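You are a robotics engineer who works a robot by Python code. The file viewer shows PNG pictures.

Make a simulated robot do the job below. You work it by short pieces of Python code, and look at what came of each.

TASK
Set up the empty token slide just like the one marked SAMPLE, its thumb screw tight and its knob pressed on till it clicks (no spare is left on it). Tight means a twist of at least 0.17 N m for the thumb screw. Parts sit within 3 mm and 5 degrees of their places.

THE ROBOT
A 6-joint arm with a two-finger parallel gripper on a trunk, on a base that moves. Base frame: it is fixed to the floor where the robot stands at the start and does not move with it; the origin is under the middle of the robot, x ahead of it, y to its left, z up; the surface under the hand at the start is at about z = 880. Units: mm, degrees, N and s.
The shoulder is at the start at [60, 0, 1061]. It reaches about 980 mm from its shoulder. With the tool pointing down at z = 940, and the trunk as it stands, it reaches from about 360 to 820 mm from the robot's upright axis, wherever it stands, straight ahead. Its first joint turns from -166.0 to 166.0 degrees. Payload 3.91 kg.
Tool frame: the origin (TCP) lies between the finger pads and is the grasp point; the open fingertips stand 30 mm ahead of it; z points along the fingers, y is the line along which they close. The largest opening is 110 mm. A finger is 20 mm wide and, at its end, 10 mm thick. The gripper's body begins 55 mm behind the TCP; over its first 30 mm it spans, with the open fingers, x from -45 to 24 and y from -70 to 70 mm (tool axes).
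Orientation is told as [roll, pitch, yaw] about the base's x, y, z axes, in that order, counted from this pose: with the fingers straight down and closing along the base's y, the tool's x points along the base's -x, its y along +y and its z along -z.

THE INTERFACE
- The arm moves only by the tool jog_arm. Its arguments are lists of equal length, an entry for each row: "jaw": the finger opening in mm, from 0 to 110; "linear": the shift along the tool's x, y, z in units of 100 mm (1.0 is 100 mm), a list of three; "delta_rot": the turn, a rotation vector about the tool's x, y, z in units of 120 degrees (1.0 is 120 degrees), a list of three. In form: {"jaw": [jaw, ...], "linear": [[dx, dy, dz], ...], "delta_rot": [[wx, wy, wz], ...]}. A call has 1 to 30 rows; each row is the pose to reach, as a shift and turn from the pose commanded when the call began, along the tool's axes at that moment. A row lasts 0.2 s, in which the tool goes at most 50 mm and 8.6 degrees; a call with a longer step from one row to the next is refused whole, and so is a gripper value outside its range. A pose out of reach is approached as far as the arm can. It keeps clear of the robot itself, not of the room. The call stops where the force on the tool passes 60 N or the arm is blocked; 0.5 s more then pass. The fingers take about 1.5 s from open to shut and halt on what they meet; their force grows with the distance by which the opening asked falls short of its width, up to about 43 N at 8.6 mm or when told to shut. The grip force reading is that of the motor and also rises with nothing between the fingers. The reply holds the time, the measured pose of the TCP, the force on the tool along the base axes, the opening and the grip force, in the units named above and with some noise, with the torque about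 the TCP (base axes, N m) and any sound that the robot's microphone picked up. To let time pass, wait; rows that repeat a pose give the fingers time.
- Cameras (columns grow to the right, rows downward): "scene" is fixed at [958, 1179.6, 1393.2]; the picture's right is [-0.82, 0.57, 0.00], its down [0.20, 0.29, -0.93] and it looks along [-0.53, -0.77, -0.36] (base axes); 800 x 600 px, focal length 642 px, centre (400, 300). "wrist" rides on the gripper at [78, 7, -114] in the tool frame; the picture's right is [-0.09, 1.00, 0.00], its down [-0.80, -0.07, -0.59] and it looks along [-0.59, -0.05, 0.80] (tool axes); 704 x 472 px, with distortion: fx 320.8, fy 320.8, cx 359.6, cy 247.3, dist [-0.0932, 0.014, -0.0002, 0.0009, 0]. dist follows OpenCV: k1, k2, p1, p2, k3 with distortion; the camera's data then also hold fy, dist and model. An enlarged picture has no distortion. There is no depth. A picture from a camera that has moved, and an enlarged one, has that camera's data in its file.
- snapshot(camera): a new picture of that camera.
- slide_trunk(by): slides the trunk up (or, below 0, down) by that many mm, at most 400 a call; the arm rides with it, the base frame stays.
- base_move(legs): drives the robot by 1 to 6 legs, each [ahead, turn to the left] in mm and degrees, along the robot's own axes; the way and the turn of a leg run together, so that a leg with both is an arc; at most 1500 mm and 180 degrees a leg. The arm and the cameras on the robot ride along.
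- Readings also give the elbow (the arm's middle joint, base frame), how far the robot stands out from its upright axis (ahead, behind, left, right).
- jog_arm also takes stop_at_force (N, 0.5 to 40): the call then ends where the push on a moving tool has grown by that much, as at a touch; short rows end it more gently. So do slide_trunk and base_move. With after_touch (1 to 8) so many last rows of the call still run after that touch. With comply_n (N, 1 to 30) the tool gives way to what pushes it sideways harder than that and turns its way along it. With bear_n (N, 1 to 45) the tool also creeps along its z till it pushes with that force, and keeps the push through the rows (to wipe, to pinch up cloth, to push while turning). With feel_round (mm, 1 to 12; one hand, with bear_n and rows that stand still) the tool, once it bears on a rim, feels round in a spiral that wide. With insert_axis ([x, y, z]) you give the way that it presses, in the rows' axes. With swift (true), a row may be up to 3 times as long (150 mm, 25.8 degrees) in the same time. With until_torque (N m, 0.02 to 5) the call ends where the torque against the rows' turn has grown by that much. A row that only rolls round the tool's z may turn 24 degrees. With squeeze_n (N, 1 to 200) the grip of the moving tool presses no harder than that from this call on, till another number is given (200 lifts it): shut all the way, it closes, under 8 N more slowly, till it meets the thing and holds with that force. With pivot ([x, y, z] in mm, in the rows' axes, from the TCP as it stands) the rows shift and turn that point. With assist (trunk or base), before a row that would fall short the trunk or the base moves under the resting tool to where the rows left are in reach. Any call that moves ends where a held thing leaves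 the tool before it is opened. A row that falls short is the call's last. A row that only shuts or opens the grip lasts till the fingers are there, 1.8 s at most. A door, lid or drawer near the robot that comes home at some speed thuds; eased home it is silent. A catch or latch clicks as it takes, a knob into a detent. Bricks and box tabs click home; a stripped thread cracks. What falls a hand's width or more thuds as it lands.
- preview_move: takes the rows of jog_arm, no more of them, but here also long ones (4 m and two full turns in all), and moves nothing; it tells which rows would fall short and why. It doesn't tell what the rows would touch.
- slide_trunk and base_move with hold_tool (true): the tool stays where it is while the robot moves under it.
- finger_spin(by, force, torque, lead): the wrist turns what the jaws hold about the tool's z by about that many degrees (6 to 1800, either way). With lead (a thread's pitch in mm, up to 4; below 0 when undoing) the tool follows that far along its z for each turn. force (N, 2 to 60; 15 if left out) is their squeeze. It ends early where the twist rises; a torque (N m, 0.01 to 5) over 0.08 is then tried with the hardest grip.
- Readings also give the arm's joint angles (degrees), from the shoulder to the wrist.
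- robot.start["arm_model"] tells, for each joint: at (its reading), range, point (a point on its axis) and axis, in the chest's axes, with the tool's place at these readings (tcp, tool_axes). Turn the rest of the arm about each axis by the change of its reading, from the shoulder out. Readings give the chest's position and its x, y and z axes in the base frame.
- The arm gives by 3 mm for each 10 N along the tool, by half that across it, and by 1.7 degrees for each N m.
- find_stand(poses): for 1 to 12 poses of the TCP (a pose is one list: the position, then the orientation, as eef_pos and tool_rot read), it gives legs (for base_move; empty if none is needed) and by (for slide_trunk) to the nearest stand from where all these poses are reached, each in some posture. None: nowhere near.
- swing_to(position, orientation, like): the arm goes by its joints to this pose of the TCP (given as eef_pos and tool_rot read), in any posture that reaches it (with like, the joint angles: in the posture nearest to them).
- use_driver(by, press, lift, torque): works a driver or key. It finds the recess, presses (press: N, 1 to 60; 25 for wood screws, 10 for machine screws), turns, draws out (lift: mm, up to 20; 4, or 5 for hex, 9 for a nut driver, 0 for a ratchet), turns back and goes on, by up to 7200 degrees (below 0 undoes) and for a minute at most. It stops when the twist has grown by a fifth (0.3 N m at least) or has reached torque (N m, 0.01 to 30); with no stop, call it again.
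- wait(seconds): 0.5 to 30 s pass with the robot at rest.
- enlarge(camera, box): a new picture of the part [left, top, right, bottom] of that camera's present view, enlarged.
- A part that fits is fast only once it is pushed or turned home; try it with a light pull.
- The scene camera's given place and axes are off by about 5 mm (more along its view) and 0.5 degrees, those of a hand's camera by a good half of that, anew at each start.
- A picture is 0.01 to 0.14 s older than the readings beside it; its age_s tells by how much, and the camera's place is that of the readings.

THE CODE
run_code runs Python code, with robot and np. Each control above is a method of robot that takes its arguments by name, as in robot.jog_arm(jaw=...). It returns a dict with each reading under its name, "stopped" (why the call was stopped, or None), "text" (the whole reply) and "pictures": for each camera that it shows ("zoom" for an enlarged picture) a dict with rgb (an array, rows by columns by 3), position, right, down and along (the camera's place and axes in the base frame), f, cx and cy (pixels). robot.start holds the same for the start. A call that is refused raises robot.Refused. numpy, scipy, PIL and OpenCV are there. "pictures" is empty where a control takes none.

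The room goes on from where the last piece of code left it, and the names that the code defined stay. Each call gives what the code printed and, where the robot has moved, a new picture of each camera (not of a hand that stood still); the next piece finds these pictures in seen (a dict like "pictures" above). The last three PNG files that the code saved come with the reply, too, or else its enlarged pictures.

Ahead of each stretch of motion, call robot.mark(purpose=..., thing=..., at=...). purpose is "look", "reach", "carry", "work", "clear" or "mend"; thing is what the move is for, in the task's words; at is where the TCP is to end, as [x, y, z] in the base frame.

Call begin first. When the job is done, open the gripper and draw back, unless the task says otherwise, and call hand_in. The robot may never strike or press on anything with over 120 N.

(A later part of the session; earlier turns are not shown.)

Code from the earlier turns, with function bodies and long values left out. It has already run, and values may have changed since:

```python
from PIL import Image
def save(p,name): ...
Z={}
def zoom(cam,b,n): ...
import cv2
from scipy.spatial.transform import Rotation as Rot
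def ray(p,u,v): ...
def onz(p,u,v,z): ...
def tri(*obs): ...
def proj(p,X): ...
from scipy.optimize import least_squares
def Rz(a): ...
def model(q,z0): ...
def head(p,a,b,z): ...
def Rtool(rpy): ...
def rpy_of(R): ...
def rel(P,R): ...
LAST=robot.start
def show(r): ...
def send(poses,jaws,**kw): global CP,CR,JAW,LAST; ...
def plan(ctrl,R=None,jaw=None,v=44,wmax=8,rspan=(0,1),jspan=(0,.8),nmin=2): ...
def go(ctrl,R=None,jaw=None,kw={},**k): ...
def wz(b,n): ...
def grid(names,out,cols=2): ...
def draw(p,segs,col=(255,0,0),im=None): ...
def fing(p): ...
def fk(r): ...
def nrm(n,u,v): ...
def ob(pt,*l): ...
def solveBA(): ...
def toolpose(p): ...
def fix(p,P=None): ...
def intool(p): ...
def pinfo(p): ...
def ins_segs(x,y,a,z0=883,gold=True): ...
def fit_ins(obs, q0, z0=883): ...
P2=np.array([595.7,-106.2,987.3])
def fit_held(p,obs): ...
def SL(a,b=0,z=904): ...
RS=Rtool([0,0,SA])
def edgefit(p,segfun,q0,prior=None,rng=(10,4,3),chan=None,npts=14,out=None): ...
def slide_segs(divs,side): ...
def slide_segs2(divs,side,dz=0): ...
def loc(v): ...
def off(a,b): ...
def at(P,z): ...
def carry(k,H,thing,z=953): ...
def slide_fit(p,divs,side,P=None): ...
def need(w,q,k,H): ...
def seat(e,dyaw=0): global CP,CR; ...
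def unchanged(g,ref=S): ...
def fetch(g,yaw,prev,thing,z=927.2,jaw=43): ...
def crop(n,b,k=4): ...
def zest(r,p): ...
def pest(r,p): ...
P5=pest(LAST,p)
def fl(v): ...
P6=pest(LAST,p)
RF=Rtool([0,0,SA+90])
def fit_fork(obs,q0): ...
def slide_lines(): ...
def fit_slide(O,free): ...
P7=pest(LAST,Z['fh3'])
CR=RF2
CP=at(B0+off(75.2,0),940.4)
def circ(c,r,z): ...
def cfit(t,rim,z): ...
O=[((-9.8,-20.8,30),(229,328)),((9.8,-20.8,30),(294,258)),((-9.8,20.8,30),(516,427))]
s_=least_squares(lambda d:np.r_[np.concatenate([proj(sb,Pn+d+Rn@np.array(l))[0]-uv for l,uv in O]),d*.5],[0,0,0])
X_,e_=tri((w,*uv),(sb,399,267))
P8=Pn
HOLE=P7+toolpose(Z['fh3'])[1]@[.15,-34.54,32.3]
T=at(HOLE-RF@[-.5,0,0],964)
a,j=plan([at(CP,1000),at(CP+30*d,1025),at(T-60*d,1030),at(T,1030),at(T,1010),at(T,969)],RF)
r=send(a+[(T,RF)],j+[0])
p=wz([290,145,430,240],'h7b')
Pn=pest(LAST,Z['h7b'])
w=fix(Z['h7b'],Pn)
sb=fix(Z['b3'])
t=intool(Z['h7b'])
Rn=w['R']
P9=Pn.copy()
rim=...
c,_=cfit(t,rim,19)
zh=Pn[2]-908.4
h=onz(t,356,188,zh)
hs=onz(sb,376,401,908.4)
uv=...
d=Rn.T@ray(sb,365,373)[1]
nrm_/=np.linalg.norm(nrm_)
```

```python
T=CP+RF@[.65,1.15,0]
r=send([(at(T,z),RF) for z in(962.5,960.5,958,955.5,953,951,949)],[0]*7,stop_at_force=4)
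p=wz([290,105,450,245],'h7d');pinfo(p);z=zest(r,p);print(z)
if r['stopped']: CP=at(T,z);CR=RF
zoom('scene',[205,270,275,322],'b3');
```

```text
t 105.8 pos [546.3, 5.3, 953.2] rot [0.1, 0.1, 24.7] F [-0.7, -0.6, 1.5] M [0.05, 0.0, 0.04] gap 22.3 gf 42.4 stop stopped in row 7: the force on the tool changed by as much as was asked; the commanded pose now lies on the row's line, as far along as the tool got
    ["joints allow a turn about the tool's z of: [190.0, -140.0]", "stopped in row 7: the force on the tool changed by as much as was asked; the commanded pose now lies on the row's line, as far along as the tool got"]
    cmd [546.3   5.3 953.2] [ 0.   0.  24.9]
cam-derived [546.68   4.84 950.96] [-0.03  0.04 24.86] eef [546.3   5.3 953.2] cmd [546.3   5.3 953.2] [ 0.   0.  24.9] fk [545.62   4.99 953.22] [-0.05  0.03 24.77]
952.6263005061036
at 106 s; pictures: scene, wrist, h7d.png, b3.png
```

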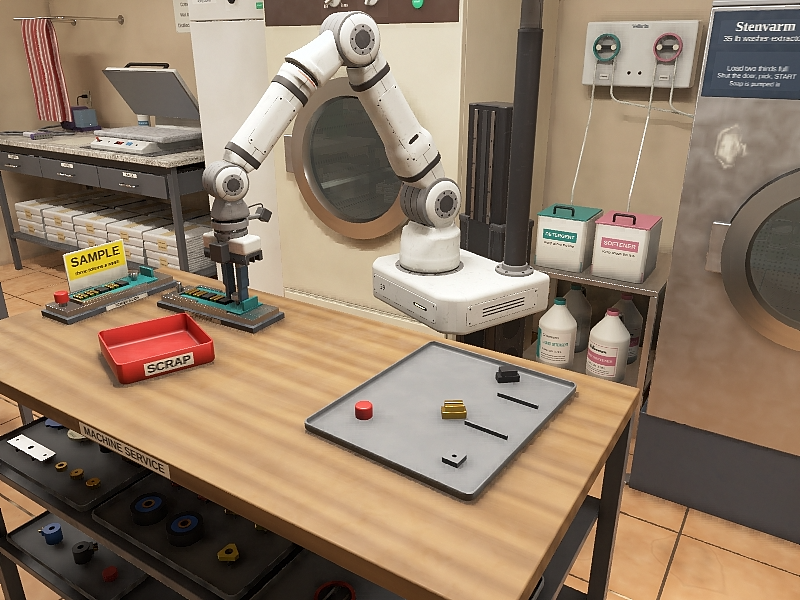

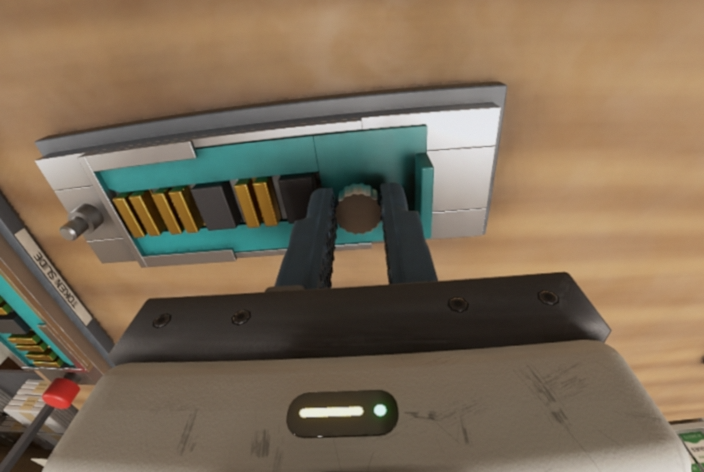

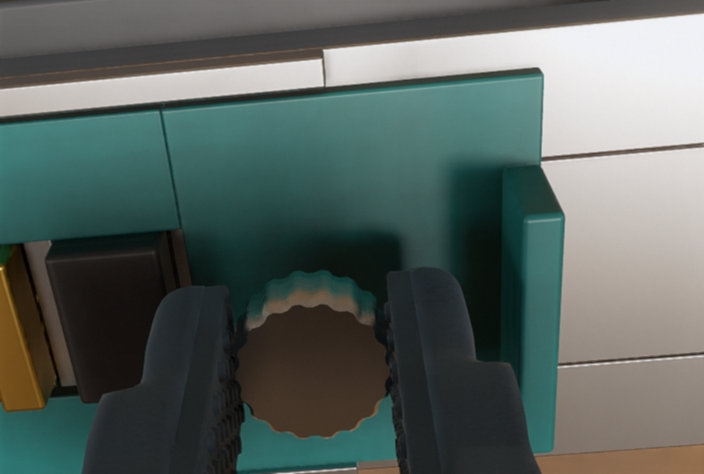

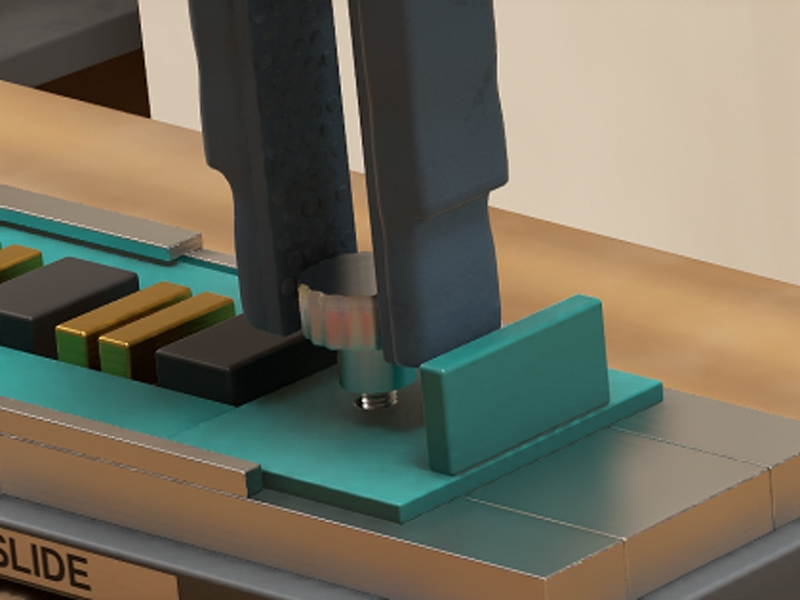

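```python
robot.mark(purpose='work',thing='thumb screw',at=list(at(CP,949)))
TS=CP.copy()
angs=[10,30,52,74,96,118,140,158,168]
r=send([(TS,Rz(-a)@RF) for a in angs],[0]*len(angs),bear_n=3,until_torque=0.2)
p=wz([290,105,450,245],'h7e');pinfo(p);z=zest(r,p);print(z)
zoom('scene',[205,270,275,322],'b3');
```

```text
t 108.1 pos [546.5, 5.4, 952.7] rot [0.0, 0.1, -143.3] F [-0.2, -0.5, 1.4] M [0.03, -0.04, 0.01] gap 22.3 gf 43.5 stop None
    ["joints allow a turn about the tool's z of: [30.0, -310.0]"]
    cmd [546.5   5.4 952.7] [  -0.     0.1 -143.3]
cam-derived [545.94   5.25 951.92] [   0.14    0.05 -143.14] eef [546.5   5.4 952.7] cmd [546.5   5.4 952.7] [  -0.     0.1 -143.3] fk [545.43   5.37 952.74] [   0.05    0.08 -143.2 ]
952.4995164745252
at 108 s; pictures: scene, wrist, h7e.png, b3.png
```

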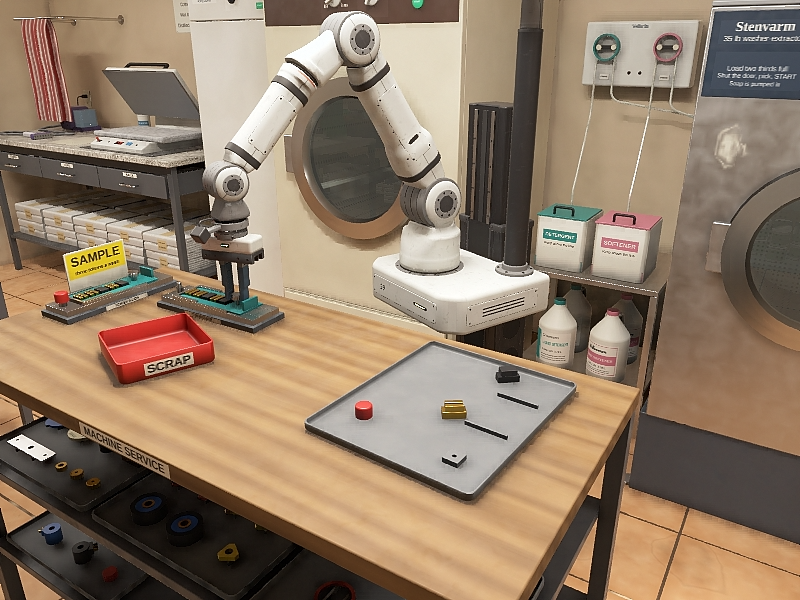

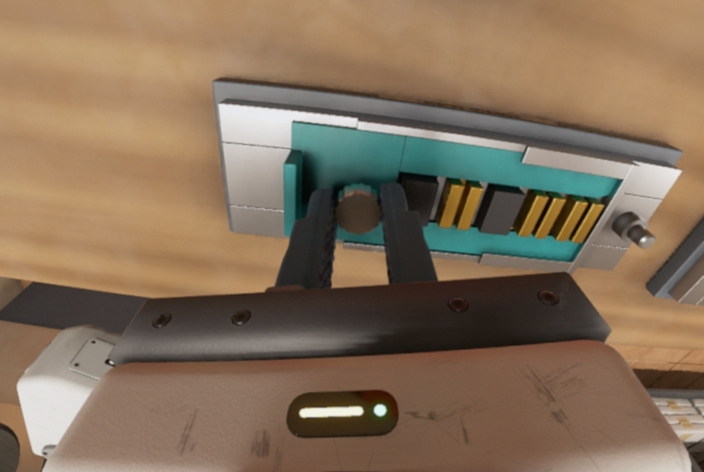

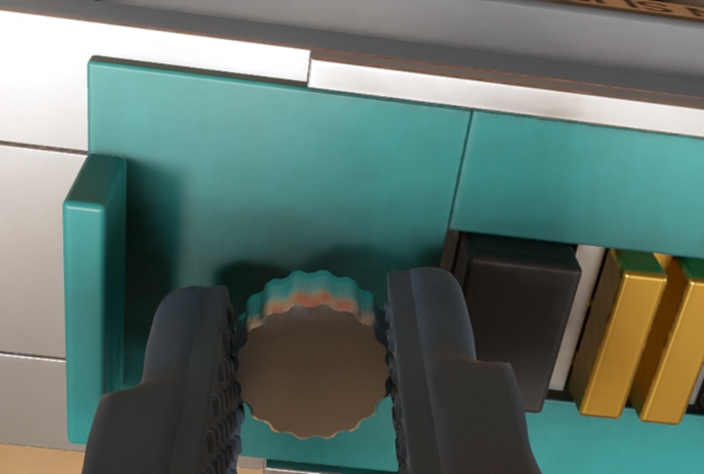

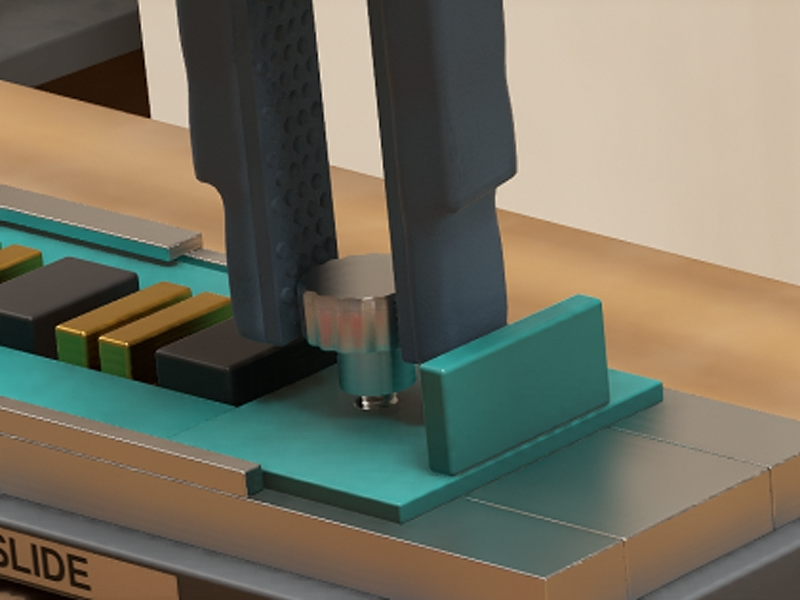

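```python
P10=pest(LAST,Z['h7e']);wz([585,195,685,270],'pin3')
r=robot.finger_spin(by=1800,force=15,torque=0.25,lead=1.0)
LAST=r;print(r['text'])
CP=np.array(r['eef_pos'],float);CR=Rtool(r['tool_rot']);JAW=r['finger_gap']
p=wz([290,105,450,245],'h7f');pinfo(p)
zoom('scene',[205,270,275,322],'b3');
```

```text
time: 174.8
eef_pos: [544.9, 5.3, 947.5]
tool_rot: [-0.1, 0.4, 7.0]
force: [-0.1, -0.8, -0.8]
mean force: [-0.29, 0.12, 0.27]
moment: [0.02, -0.01, 0.01]
finger_gap: 36.4
gripper_force: 0.1
joint angles: [-0.6, 26.3, 0.0, 111.7, -0.1, 42.3, -6.2]
elbow: [271.1, 0.8, 1403.8]
trunk travel left (down, up): [-486.0, 124.0]
robot x, y, heading: [-2.5, -1.1, -0.2]
stands out: [594.0, 260.0, 263.0, 263.0]
chest position: [0.4, 0.2, 1061.4]
chest axes: [[1.0, -0.0001, -0.0001], [0.0001, 1.0, 0.0], [0.0001, 0.0, 1.0]]
fingers rolled: 1284.0
strokes: 11
stopped: the twist at the wrist rose to the torque asked for
cam-derived [546.51   4.24 947.04] [-0.02  0.34  7.  ] eef [544.9   5.3 947.5] cmd [544.9   5.3 947.5] [-0.1  0.4  7. ] fk [546.04   4.93 948.62] [-0.03  0.31  6.87]
at 175 s; pictures: scene, wrist, pin3.png, h7f.png, b3.png
```

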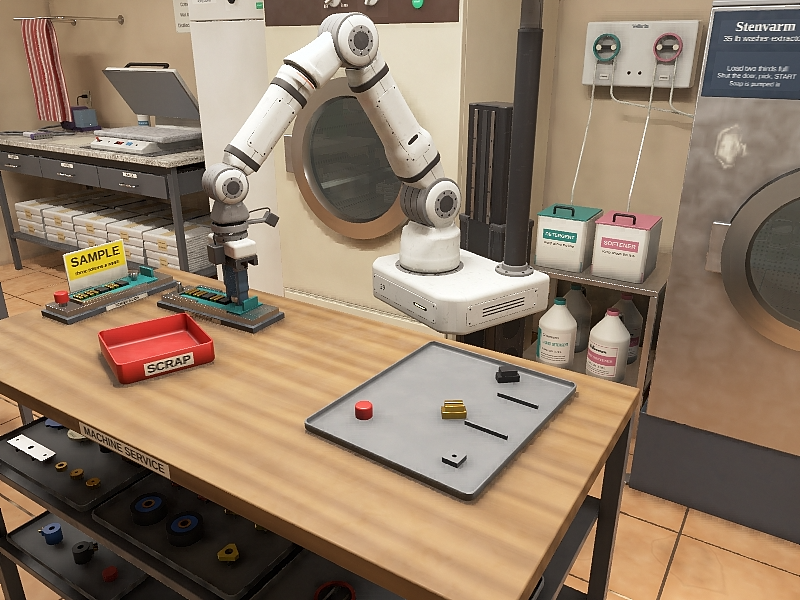

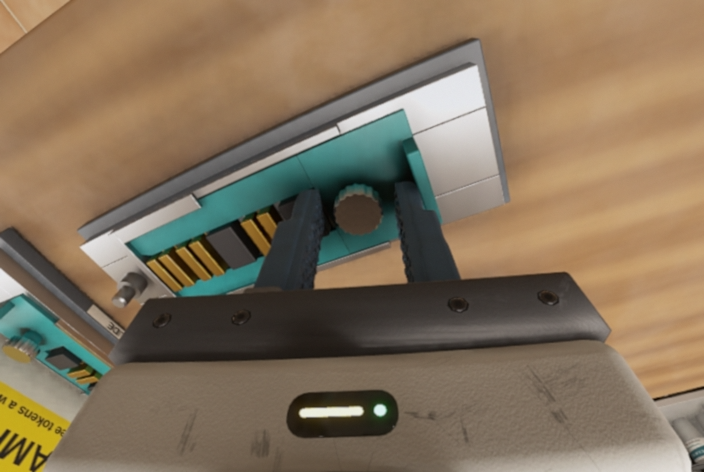

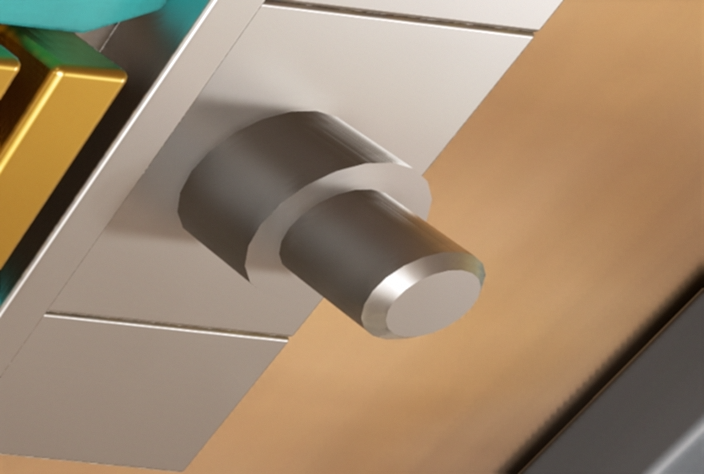

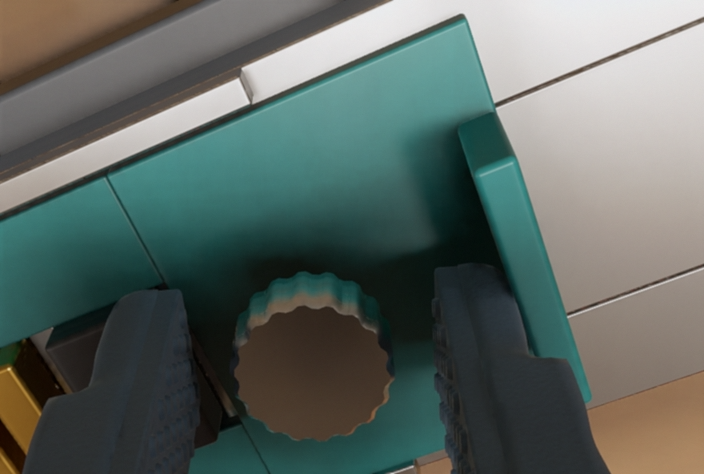

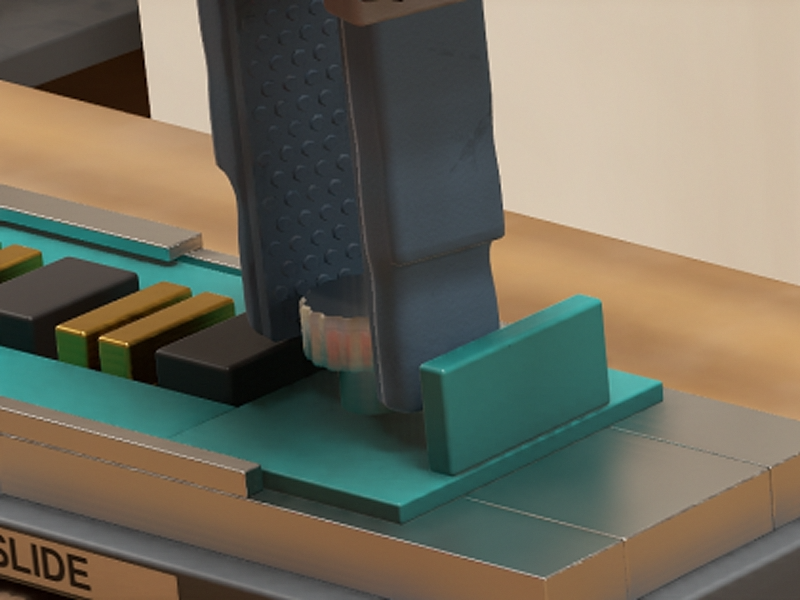

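```python
CP=pest(LAST,Z['h7f']);CR=Rtool([-0.03,0.25,6.95])
from scipy.spatial import ConvexHull
def redc(p):
    a=p['rgb'].astype(float);m=((a[...,0]>1.55*a[...,1])&(a[...,0]>1.55*a[...,2])&(a[...,0]>35)&(a[...,1]<1.35*a[...,2]+8)).astype(np.uint8)
    cs,_=cv2.findContours(m,cv2.RETR_EXTERNAL,cv2.CHAIN_APPROX_NONE);return max(cs,key=cv2.contourArea)[:,0].astype(float)+.5
TH=np.linspace(0,2*np.pi,72,endpoint=False);DIRS=np.c_[np.cos(TH),np.sin(TH)]
def knob_pts(x,y,z0,r,h,f=2.5,up=1):
    prof=[(r,0)]+[(r-f+f*np.cos(t),h-f+f*np.sin(t)) for t in np.linspace(0,np.pi/2,5)]
    return np.concatenate([np.c_[x+rr*DIRS[:,0],y+rr*DIRS[:,1],np.full(72,z0+up*zz)] for rr,zz in prof])
def sil(p,X_,C): return (proj(p,X_)@DIRS.T).max(0)-(C@DIRS.T).max(0)
sk=fix(zoom('scene',[335,388,395,433],'skn'))
Vs=[sk,fix(Z['kn1'],P5),fix(Z['kn2'],P6),fix(Z['kn3'],P8)];Cs=[redc(v) for v in Vs]
s_=least_squares(lambda q:np.concatenate([sil(v,knob_pts(*q),c) for v,c in zip(Vs,Cs)]),[537,468,882.5,12,16]);print(s_.x,np.abs(s_.fun).max());KN=s_.x
for v,c in zip(Vs,Cs):
    s_=least_squares(lambda q:sil(v,knob_pts(q[0],q[1],882.5,*q[2:]),c),[537,468,12,16,2.5]);print(s_.x,np.abs(s_.fun).max())
sb=fix(Z['b2'])
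ob_=[(fix(Z['h1c'],P2),383,408),(sb,141,71),(fix(Z['pin2'],P9),232,307),(fix(Z['pin3'],P10),433,303)]
PIN,e_=tri(*ob_);print(PIN,loc(PIN),e_)
for o in ob_: print(loc(onz(*o,926.2)))
w=ob_[0][0];print('pin dia',np.linalg.norm(onz(w,346,400,925)-onz(w,420,400,925)))
```

```text
[535.82 467.75 883.07  12.93  19.07] 9.26550457216922
[535.82 468.05  12.86  18.96   2.48] 0.9251074014246115
[535.72 467.89  12.96  18.65   1.94] 1.7516755900356316
[536.27 467.46  12.96  18.32   1.23] 6.198561469814933
[536.84 466.43  13.04  19.04   2.42] 1.692124344351555
[ 616.2  -147.47  926.8 ] [39.41  0.11 22.8 ] [0.29, 0.68, 0.45, 1.02]
[39.53 -0.06 22.2 ]
[39.88  0.32 22.2 ]
[39.67  0.68 22.2 ]
[41.41 -1.3  22.2 ]
pin dia 10.092951823858376
at 175 s; pictures: skn.png
```

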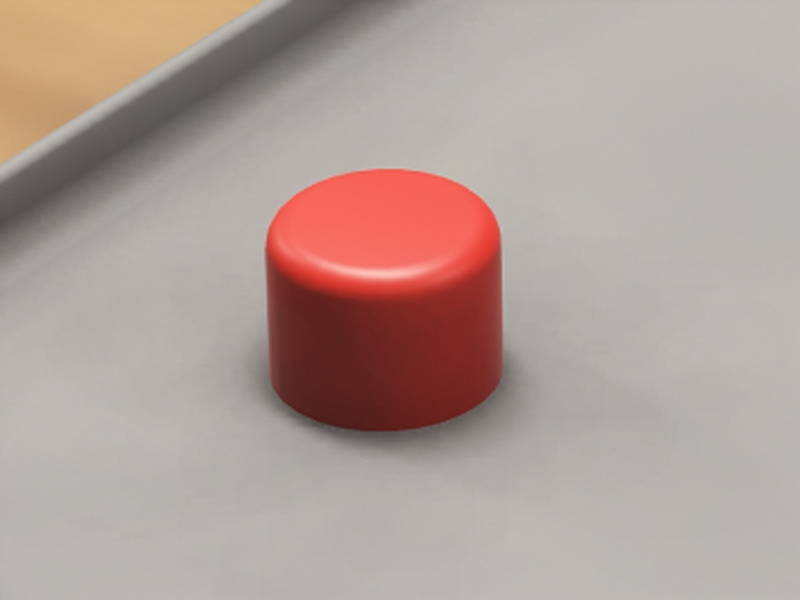

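```python
KN=np.array([535.9,467.8,883.]);assert unchanged(KN)
robot.mark(purpose='reach',thing='red knob',at=list(at(KN,916)))
T=at(KN,916);RK=Rtool([0,0,-10]);d=T-CP;d[2]=0;d/=np.linalg.norm(d)
C0=CP.copy();pre=[(C0+[0,0,5],CR),(C0+[0,0,16],CR)]
CP=pre[-1][0]
a,j=plan([at(CP,1010),at(CP,1025),at(T-60*d,1010),at(T,1000),at(T,975),at(T,921)],RK,jaw=42,jspan=(.1,.6),rspan=(.05,.85))
CP=C0
r=send(pre+a+[(T,RK)],[JAW]*2+j+[42])
p=wz([290,160,430,255],'h8');pinfo(p)
t=intool(p);c=redc(p)
s_=least_squares(lambda q:sil(t,knob_pts(q[0],q[1],q[2],12.95,19,2.45,-1),c),[0,0,33]);print(s_.x,np.abs(s_.fun).max())
zoom('scene',[205,270,275,322],'b3');
```

```text
diff 1.7075
t 178.9 pos [535.5, 469.0, 915.9] rot [-0.1, 0.0, -9.7] F [0.6, 0.3, -1.4] M [0.02, -0.01, -0.01] gap 42.3 gf 0.1 stop None
    ["joints allow a turn about the tool's z of: [110.0, -220.0]"]
    cmd [535.9 467.8 916. ] [  0.   0. -10.]
cam-derived [536.26 469.23 915.14] [-0.01  0.05 -9.57] eef [535.5 469.  915.9] cmd [535.9 467.8 916. ] [  0.   0. -10.] fk [535.98 469.24 915.83] [-0.09  0.07 -9.71]
[ 0.23 -1.26 32.31] 2.93355384111959
at 179 s; pictures: scene, wrist, h8.png, b3.png
```

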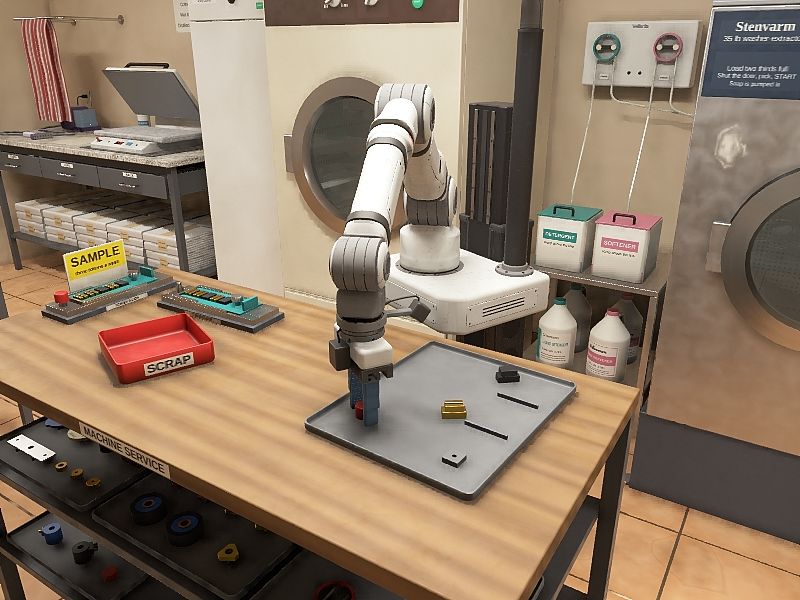

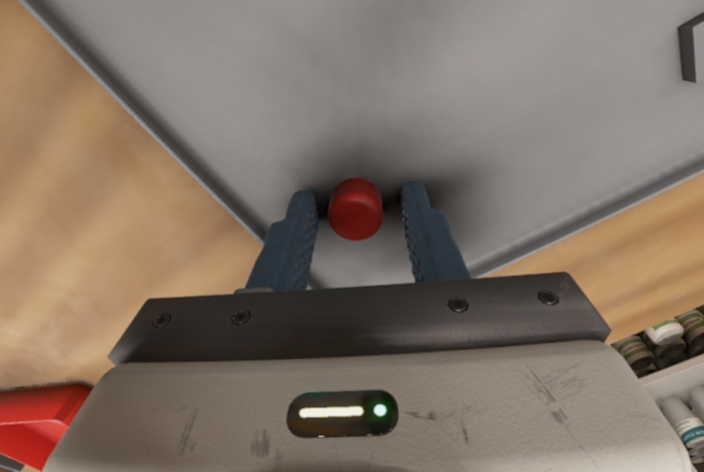

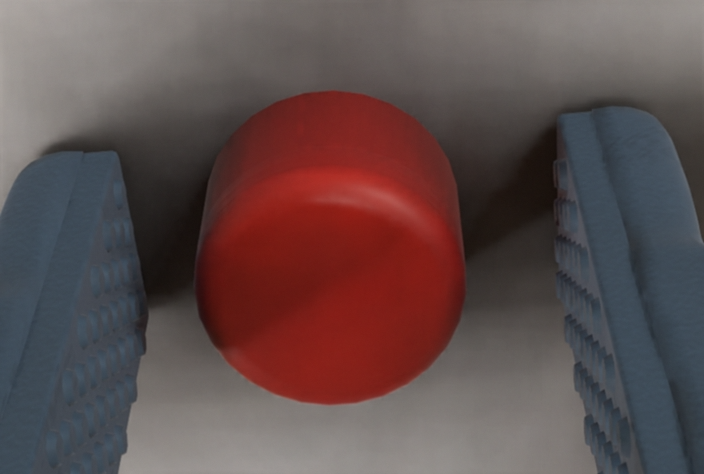

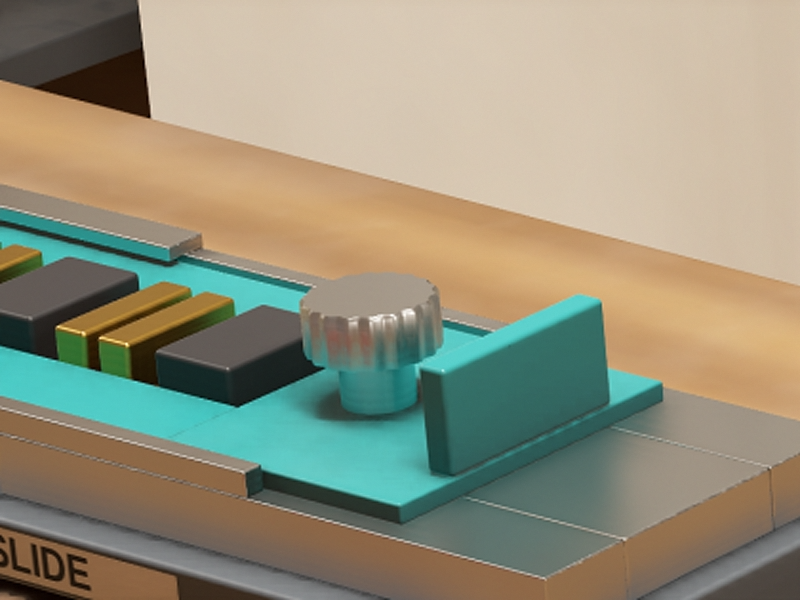

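```python
CP=CP+[0,.6,-.2]
r=send([(CP,CR)],[0],squeeze_n=200)
assert 22<r['finger_gap']<27
T=SL(39.6,0,964)
robot.mark(purpose='carry',thing='red knob',at=list(at(T,947)))
d=T-CP;d[2]=0;d/=np.linalg.norm(d)
a,j=plan([at(CP,1000),at(CP+30*d,1030),at(T-60*d,1035),at(T,1035),at(T,1010),at(T,969)],RS,rspan=(.1,.85))
r=send(a+[(T,RS)],j+[0])
p=wz([290,160,430,255],'h8b');pinfo(p)
t=intool(p);c=redc(p)
s_=least_squares(lambda q:np.r_[sil(t,knob_pts(q[0],q[1],q[2],12.95,19,2.45,-1),c)[np.abs(DIRS[:,1])>.4],(q[2]-32.5)*5],[0,0,33]);print(s_.x,np.abs(s_.fun).max());HK=s_.x
wz([280,110,440,217],'h8c')
zoom('scene',[150,258,220,310],'b3');
```

```text
t 180.0 pos [535.5, 468.5, 916.0] rot [-0.2, 0.0, -10.2] F [0.1, 0.4, 0.4] M [-0.02, 0.0, 0.0] gap 24.7 gf 43.4 stop None
    ['mean force: [0.07, 0.17, 0.05]', "joints allow a turn about the tool's z of: [110.0, -220.0]"]
    cmd [535.9 468.4 915.8] [  0.   0. -10.]
t 184.4 pos [616.7, -146.9, 965.6] rot [-0.4, -0.1, -65.2] F [-0.7, 0.4, -0.4] M [0.03, 0.04, 0.01] gap 24.7 gf 43.1 stop None
    ["joints allow a turn about the tool's z of: [120.0, -220.0]"]
    cmd [ 616.18 -147.69  964.  ] [  0.     0.   -65.03]
cam-derived [ 616.68 -147.19  964.53] [ -0.31  -0.14 -65.08] eef [ 616.7 -146.9  965.6] cmd [ 616.18 -147.69  964.  ] [  0.     0.   -65.03] fk [ 616.11 -146.78  964.81] [ -0.37  -0.11 -65.15]
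[ 0.6  -0.22 31.06] 10.185884829114976
at 184 s; pictures: scene, wrist, h8b.png, h8c.png, b3.png
```

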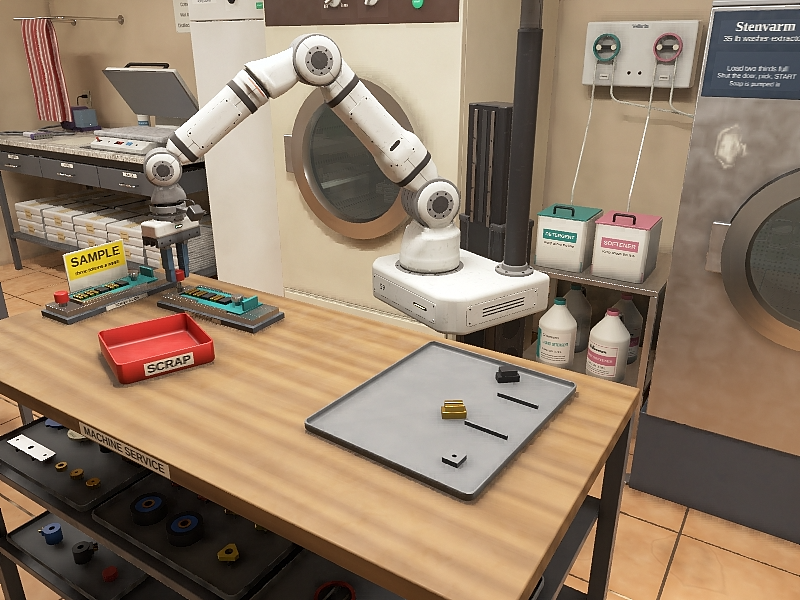

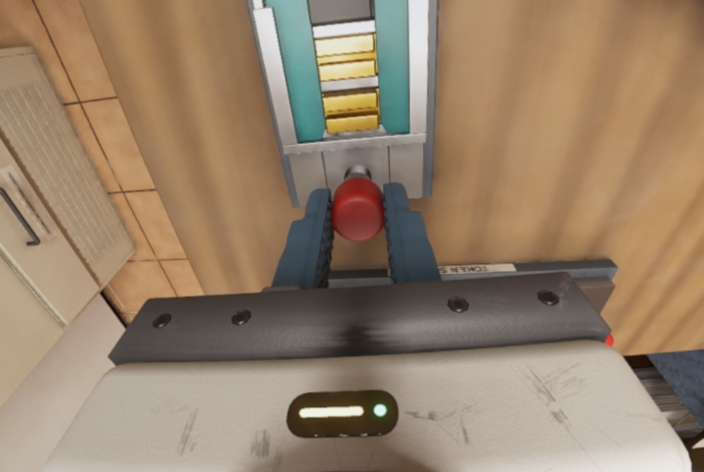

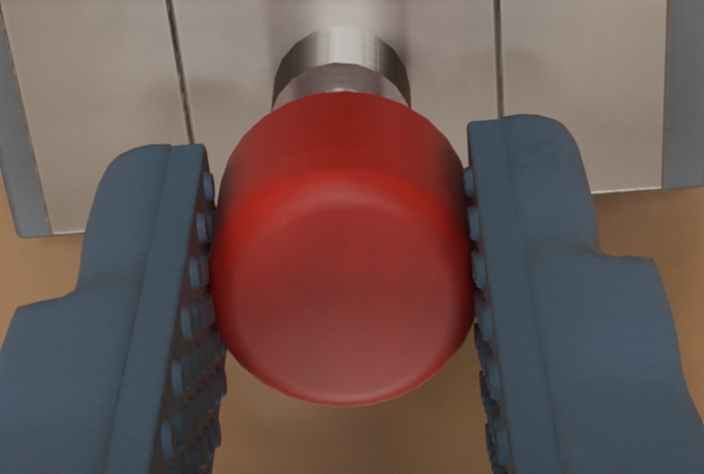

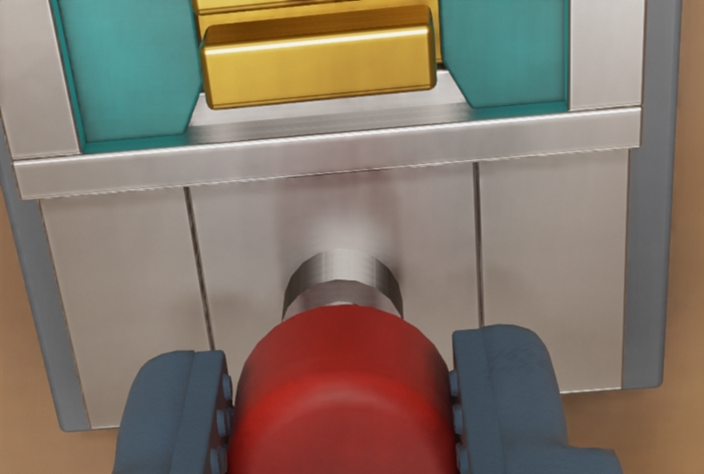

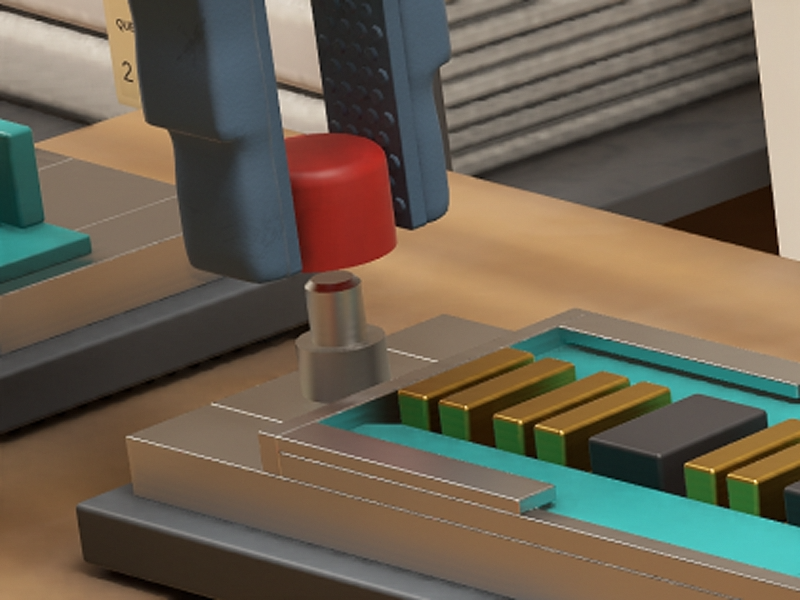

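```python
Pn=pest(LAST,Z['h8b']);w=fix(Z['h8b'],Pn);Rn=w['R'];sb=fix(Z['b3'])
def cfix(pts,z,r_=8):
    Q=np.array([onz(w,*uv,z) for uv in pts]);s_=least_squares(lambda c:np.linalg.norm(Q[:,:2]-c,axis=1)-r_,PIN[:2]);return loc(np.r_[s_.x,z]),np.abs(s_.fun).max().round(2)
print(cfix([(272,92),(283,58),(305,38),(335,27),(365,31),(392,50),(408,78)],904.3),cfix([(277,100),(297,77),(335,63),(375,72),(403,95)],914.3))
print('seams',loc(onz(w,179,60,904.3)),loc(onz(w,499,60,904.3)))
K=Pn+Rn@[0.1,0,32.4];print('knob',loc(K))
draw(sb,[circ(K,12.95,K[2]),circ(K,12.95,K[2]+16.5),circ(SL(39.6,0),5,925.5),circ(SL(39.6,0),8,914.3)]).crop((220,110,460,410)).resize((720,900),Image.BICUBIC).save('g1.png')
```

```text
(array([38.82, -0.5 ,  0.3 ]), np.float64(0.17)) (array([38.87, -0.35, 10.3 ]), np.float64(0.1))
seams [ 33.19 -19.     0.3 ] [36.43 18.27  0.3 ]
knob [38.91  0.22 28.51]
at 184 s; pictures: g1.png
```

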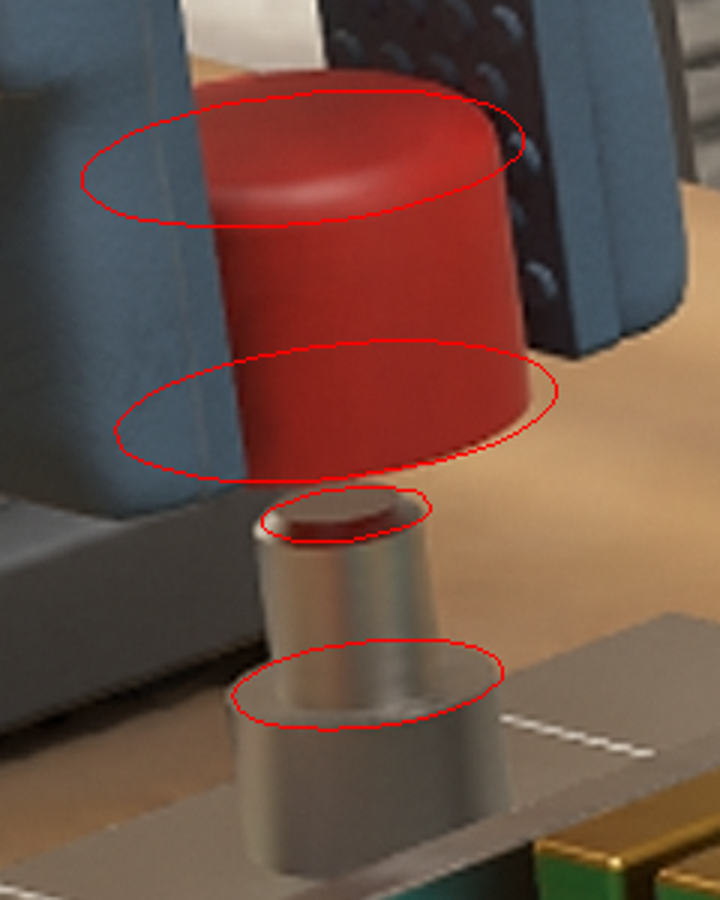

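```python
CP=CP+[0,0,.6]
T=CP+off(-.2,-.8);RK2=Rot.from_euler('x',.15,degrees=True).as_matrix()@RS
r=send([(at(T,z),RK2) for z in(963,960.5,958,955,952,949,946.5,944.5)],[0]*8,stop_at_force=6)
p=wz([280,110,440,217],'h8d');pinfo(p);z=zest(r,p);print(z,'knob bottom',z-32.4)
if r['stopped']: CP=at(T,z);CR=RK2
zoom('scene',[150,258,220,310],'b3');
```

```text
t 186.7 pos [616.4, -147.0, 946.4] rot [-0.1, 0.2, -65.2] F [0.0, 1.0, -0.6] M [-0.03, 0.09, 0.03] gap 24.7 gf 42.4 stop stopped in row 8: the force on the tool changed by as much as was asked; the commanded pose now lies on the row's line, as far along as the tool got
    ["joints allow a turn about the tool's z of: [120.0, -220.0]", 'heard: snap', "stopped in row 8: the force on the tool changed by as much as was asked; the commanded pose now lies on the row's line, as far along as the tool got"]
    cmd [ 616.4 -147.   946.4] [ -0.1   0.2 -65.2]
cam-derived [ 616.99 -147.35  947.8 ] [ -0.06   0.15 -65.07] eef [ 616.4 -147.   946.4] cmd [ 616.4 -147.   946.4] [ -0.1   0.2 -65.2] fk [ 615.65 -147.13  947.5 ] [ -0.04   0.12 -65.16]
947.27304247795 knob bottom 914.87304247795
at 187 s; pictures: scene, wrist, h8d.png, b3.png
```

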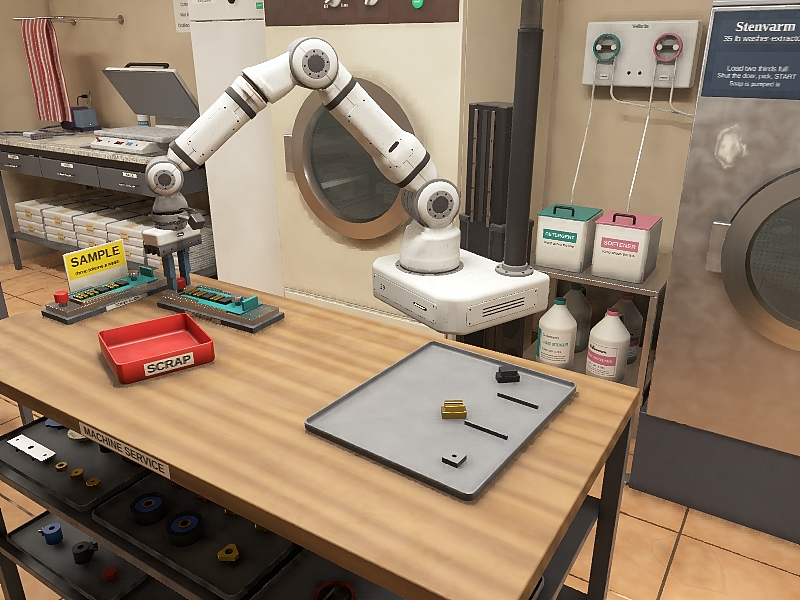

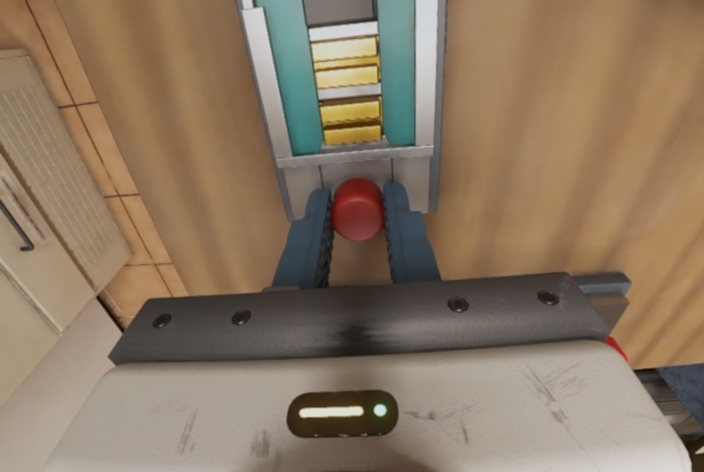

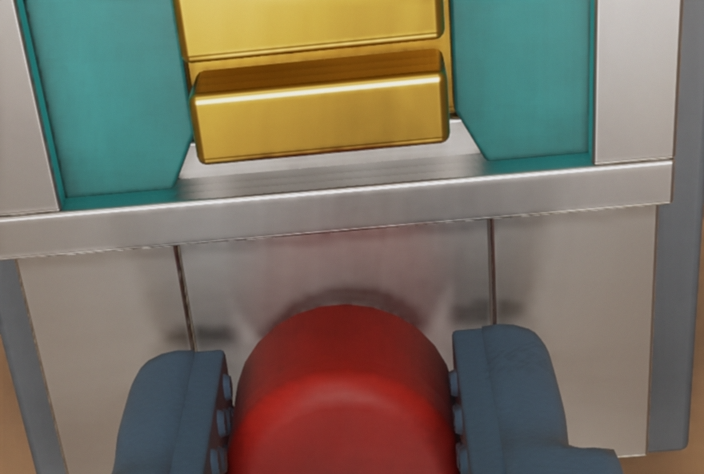

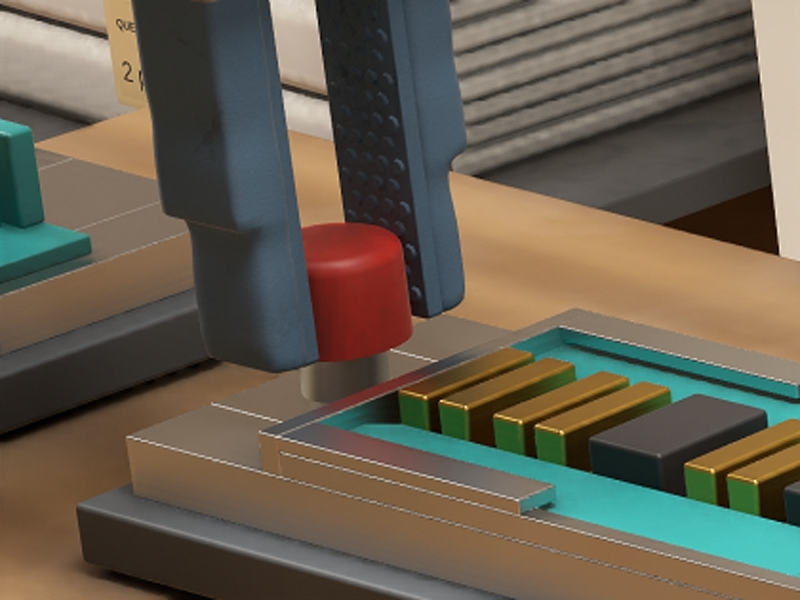

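```python
robot.mark(purpose='work',thing='red knob',at=list(CP))
K0=CP.copy()
r=send([(K0+[0,0,z],CR) for z in(-1.8,-3.5,-3.5)],[0]*3);print(fk(r)[0])
zoom('scene',[150,258,220,310],'k1')
Fp=r['mean force'][2] if 'mean force' in r else r['force'][2];print(Fp)
```

```text
t 187.3 pos [616.4, -147.0, 946.4] rot [0.0, 0.0, -65.0] F [0.8, 3.9, 7.2] M [0.01, 0.12, 0.05] gap 24.7 gf 43.5 stop None
    ["joints allow a turn about the tool's z of: [120.0, -220.0]"]
    cmd [ 615.37 -147.84  943.77] [  0.06   0.14 -65.03]
[ 615.64 -147.04  947.97]
7.2
at 187 s; pictures: scene, wrist, k1.png
```

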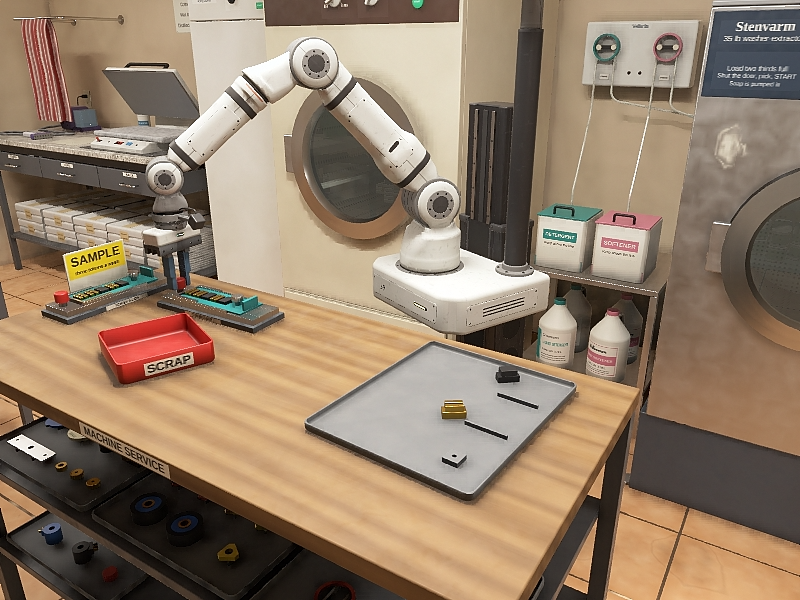

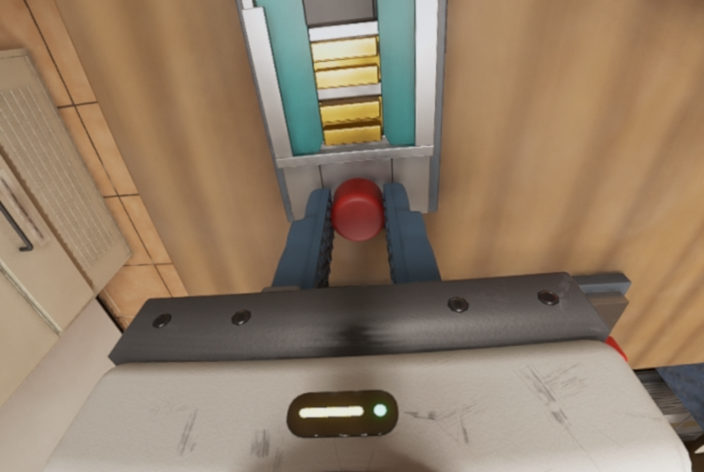

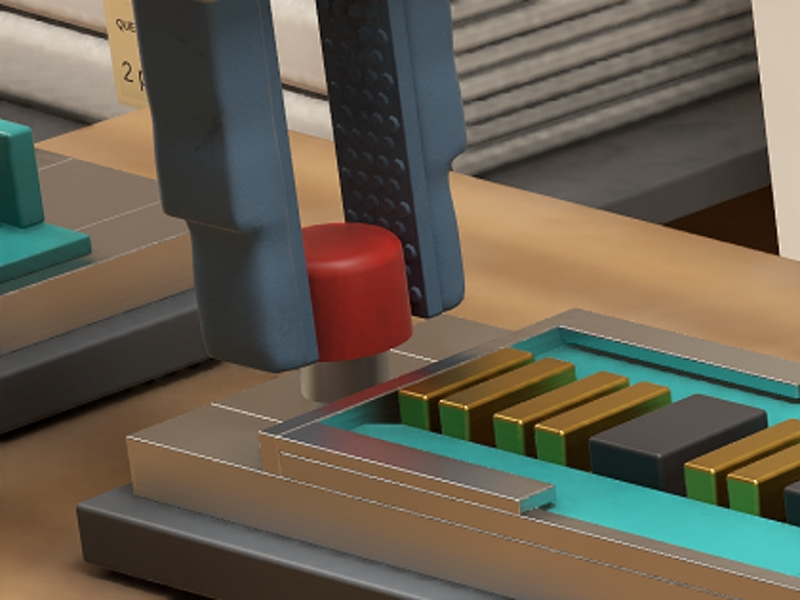

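```python
r=send([(K0+[0,0,z],CR) for z in(-1,1.2,1.2,1.2)],[0]*4);print(fk(r)[0])
k2=zoom('scene',[150,258,220,310],'k2')
ks=fix(zoom('scene',[30,278,100,330],'ks'));c=redc(ks)
print(redc(Z['k1']).max(0),redc(k2).max(0))
grid([crop('k1',(260,200,460,420),3),crop('k2',(260,200,460,420),3),crop('ks',(260,130,460,350),3)],'g1.png',3)
```

```text
t 188.2 pos [616.4, -147.0, 946.4] rot [0.0, 0.0, -65.0] F [2.1, 2.4, -3.8] M [-0.03, 0.04, 0.04] gap 24.7 gf 43.4 stop None
    ['mean force: [0.9, 2.68, -2.74]', "joints allow a turn about the tool's z of: [120.0, -220.0]"]
    cmd [ 615.37 -147.84  948.47] [  0.06   0.14 -65.03]
[ 614.32 -146.53  946.78]
[419.5 362.5] [416.5 362.5]
at 188 s; pictures: scene, wrist, k2.png, ks.png, g1.png
```

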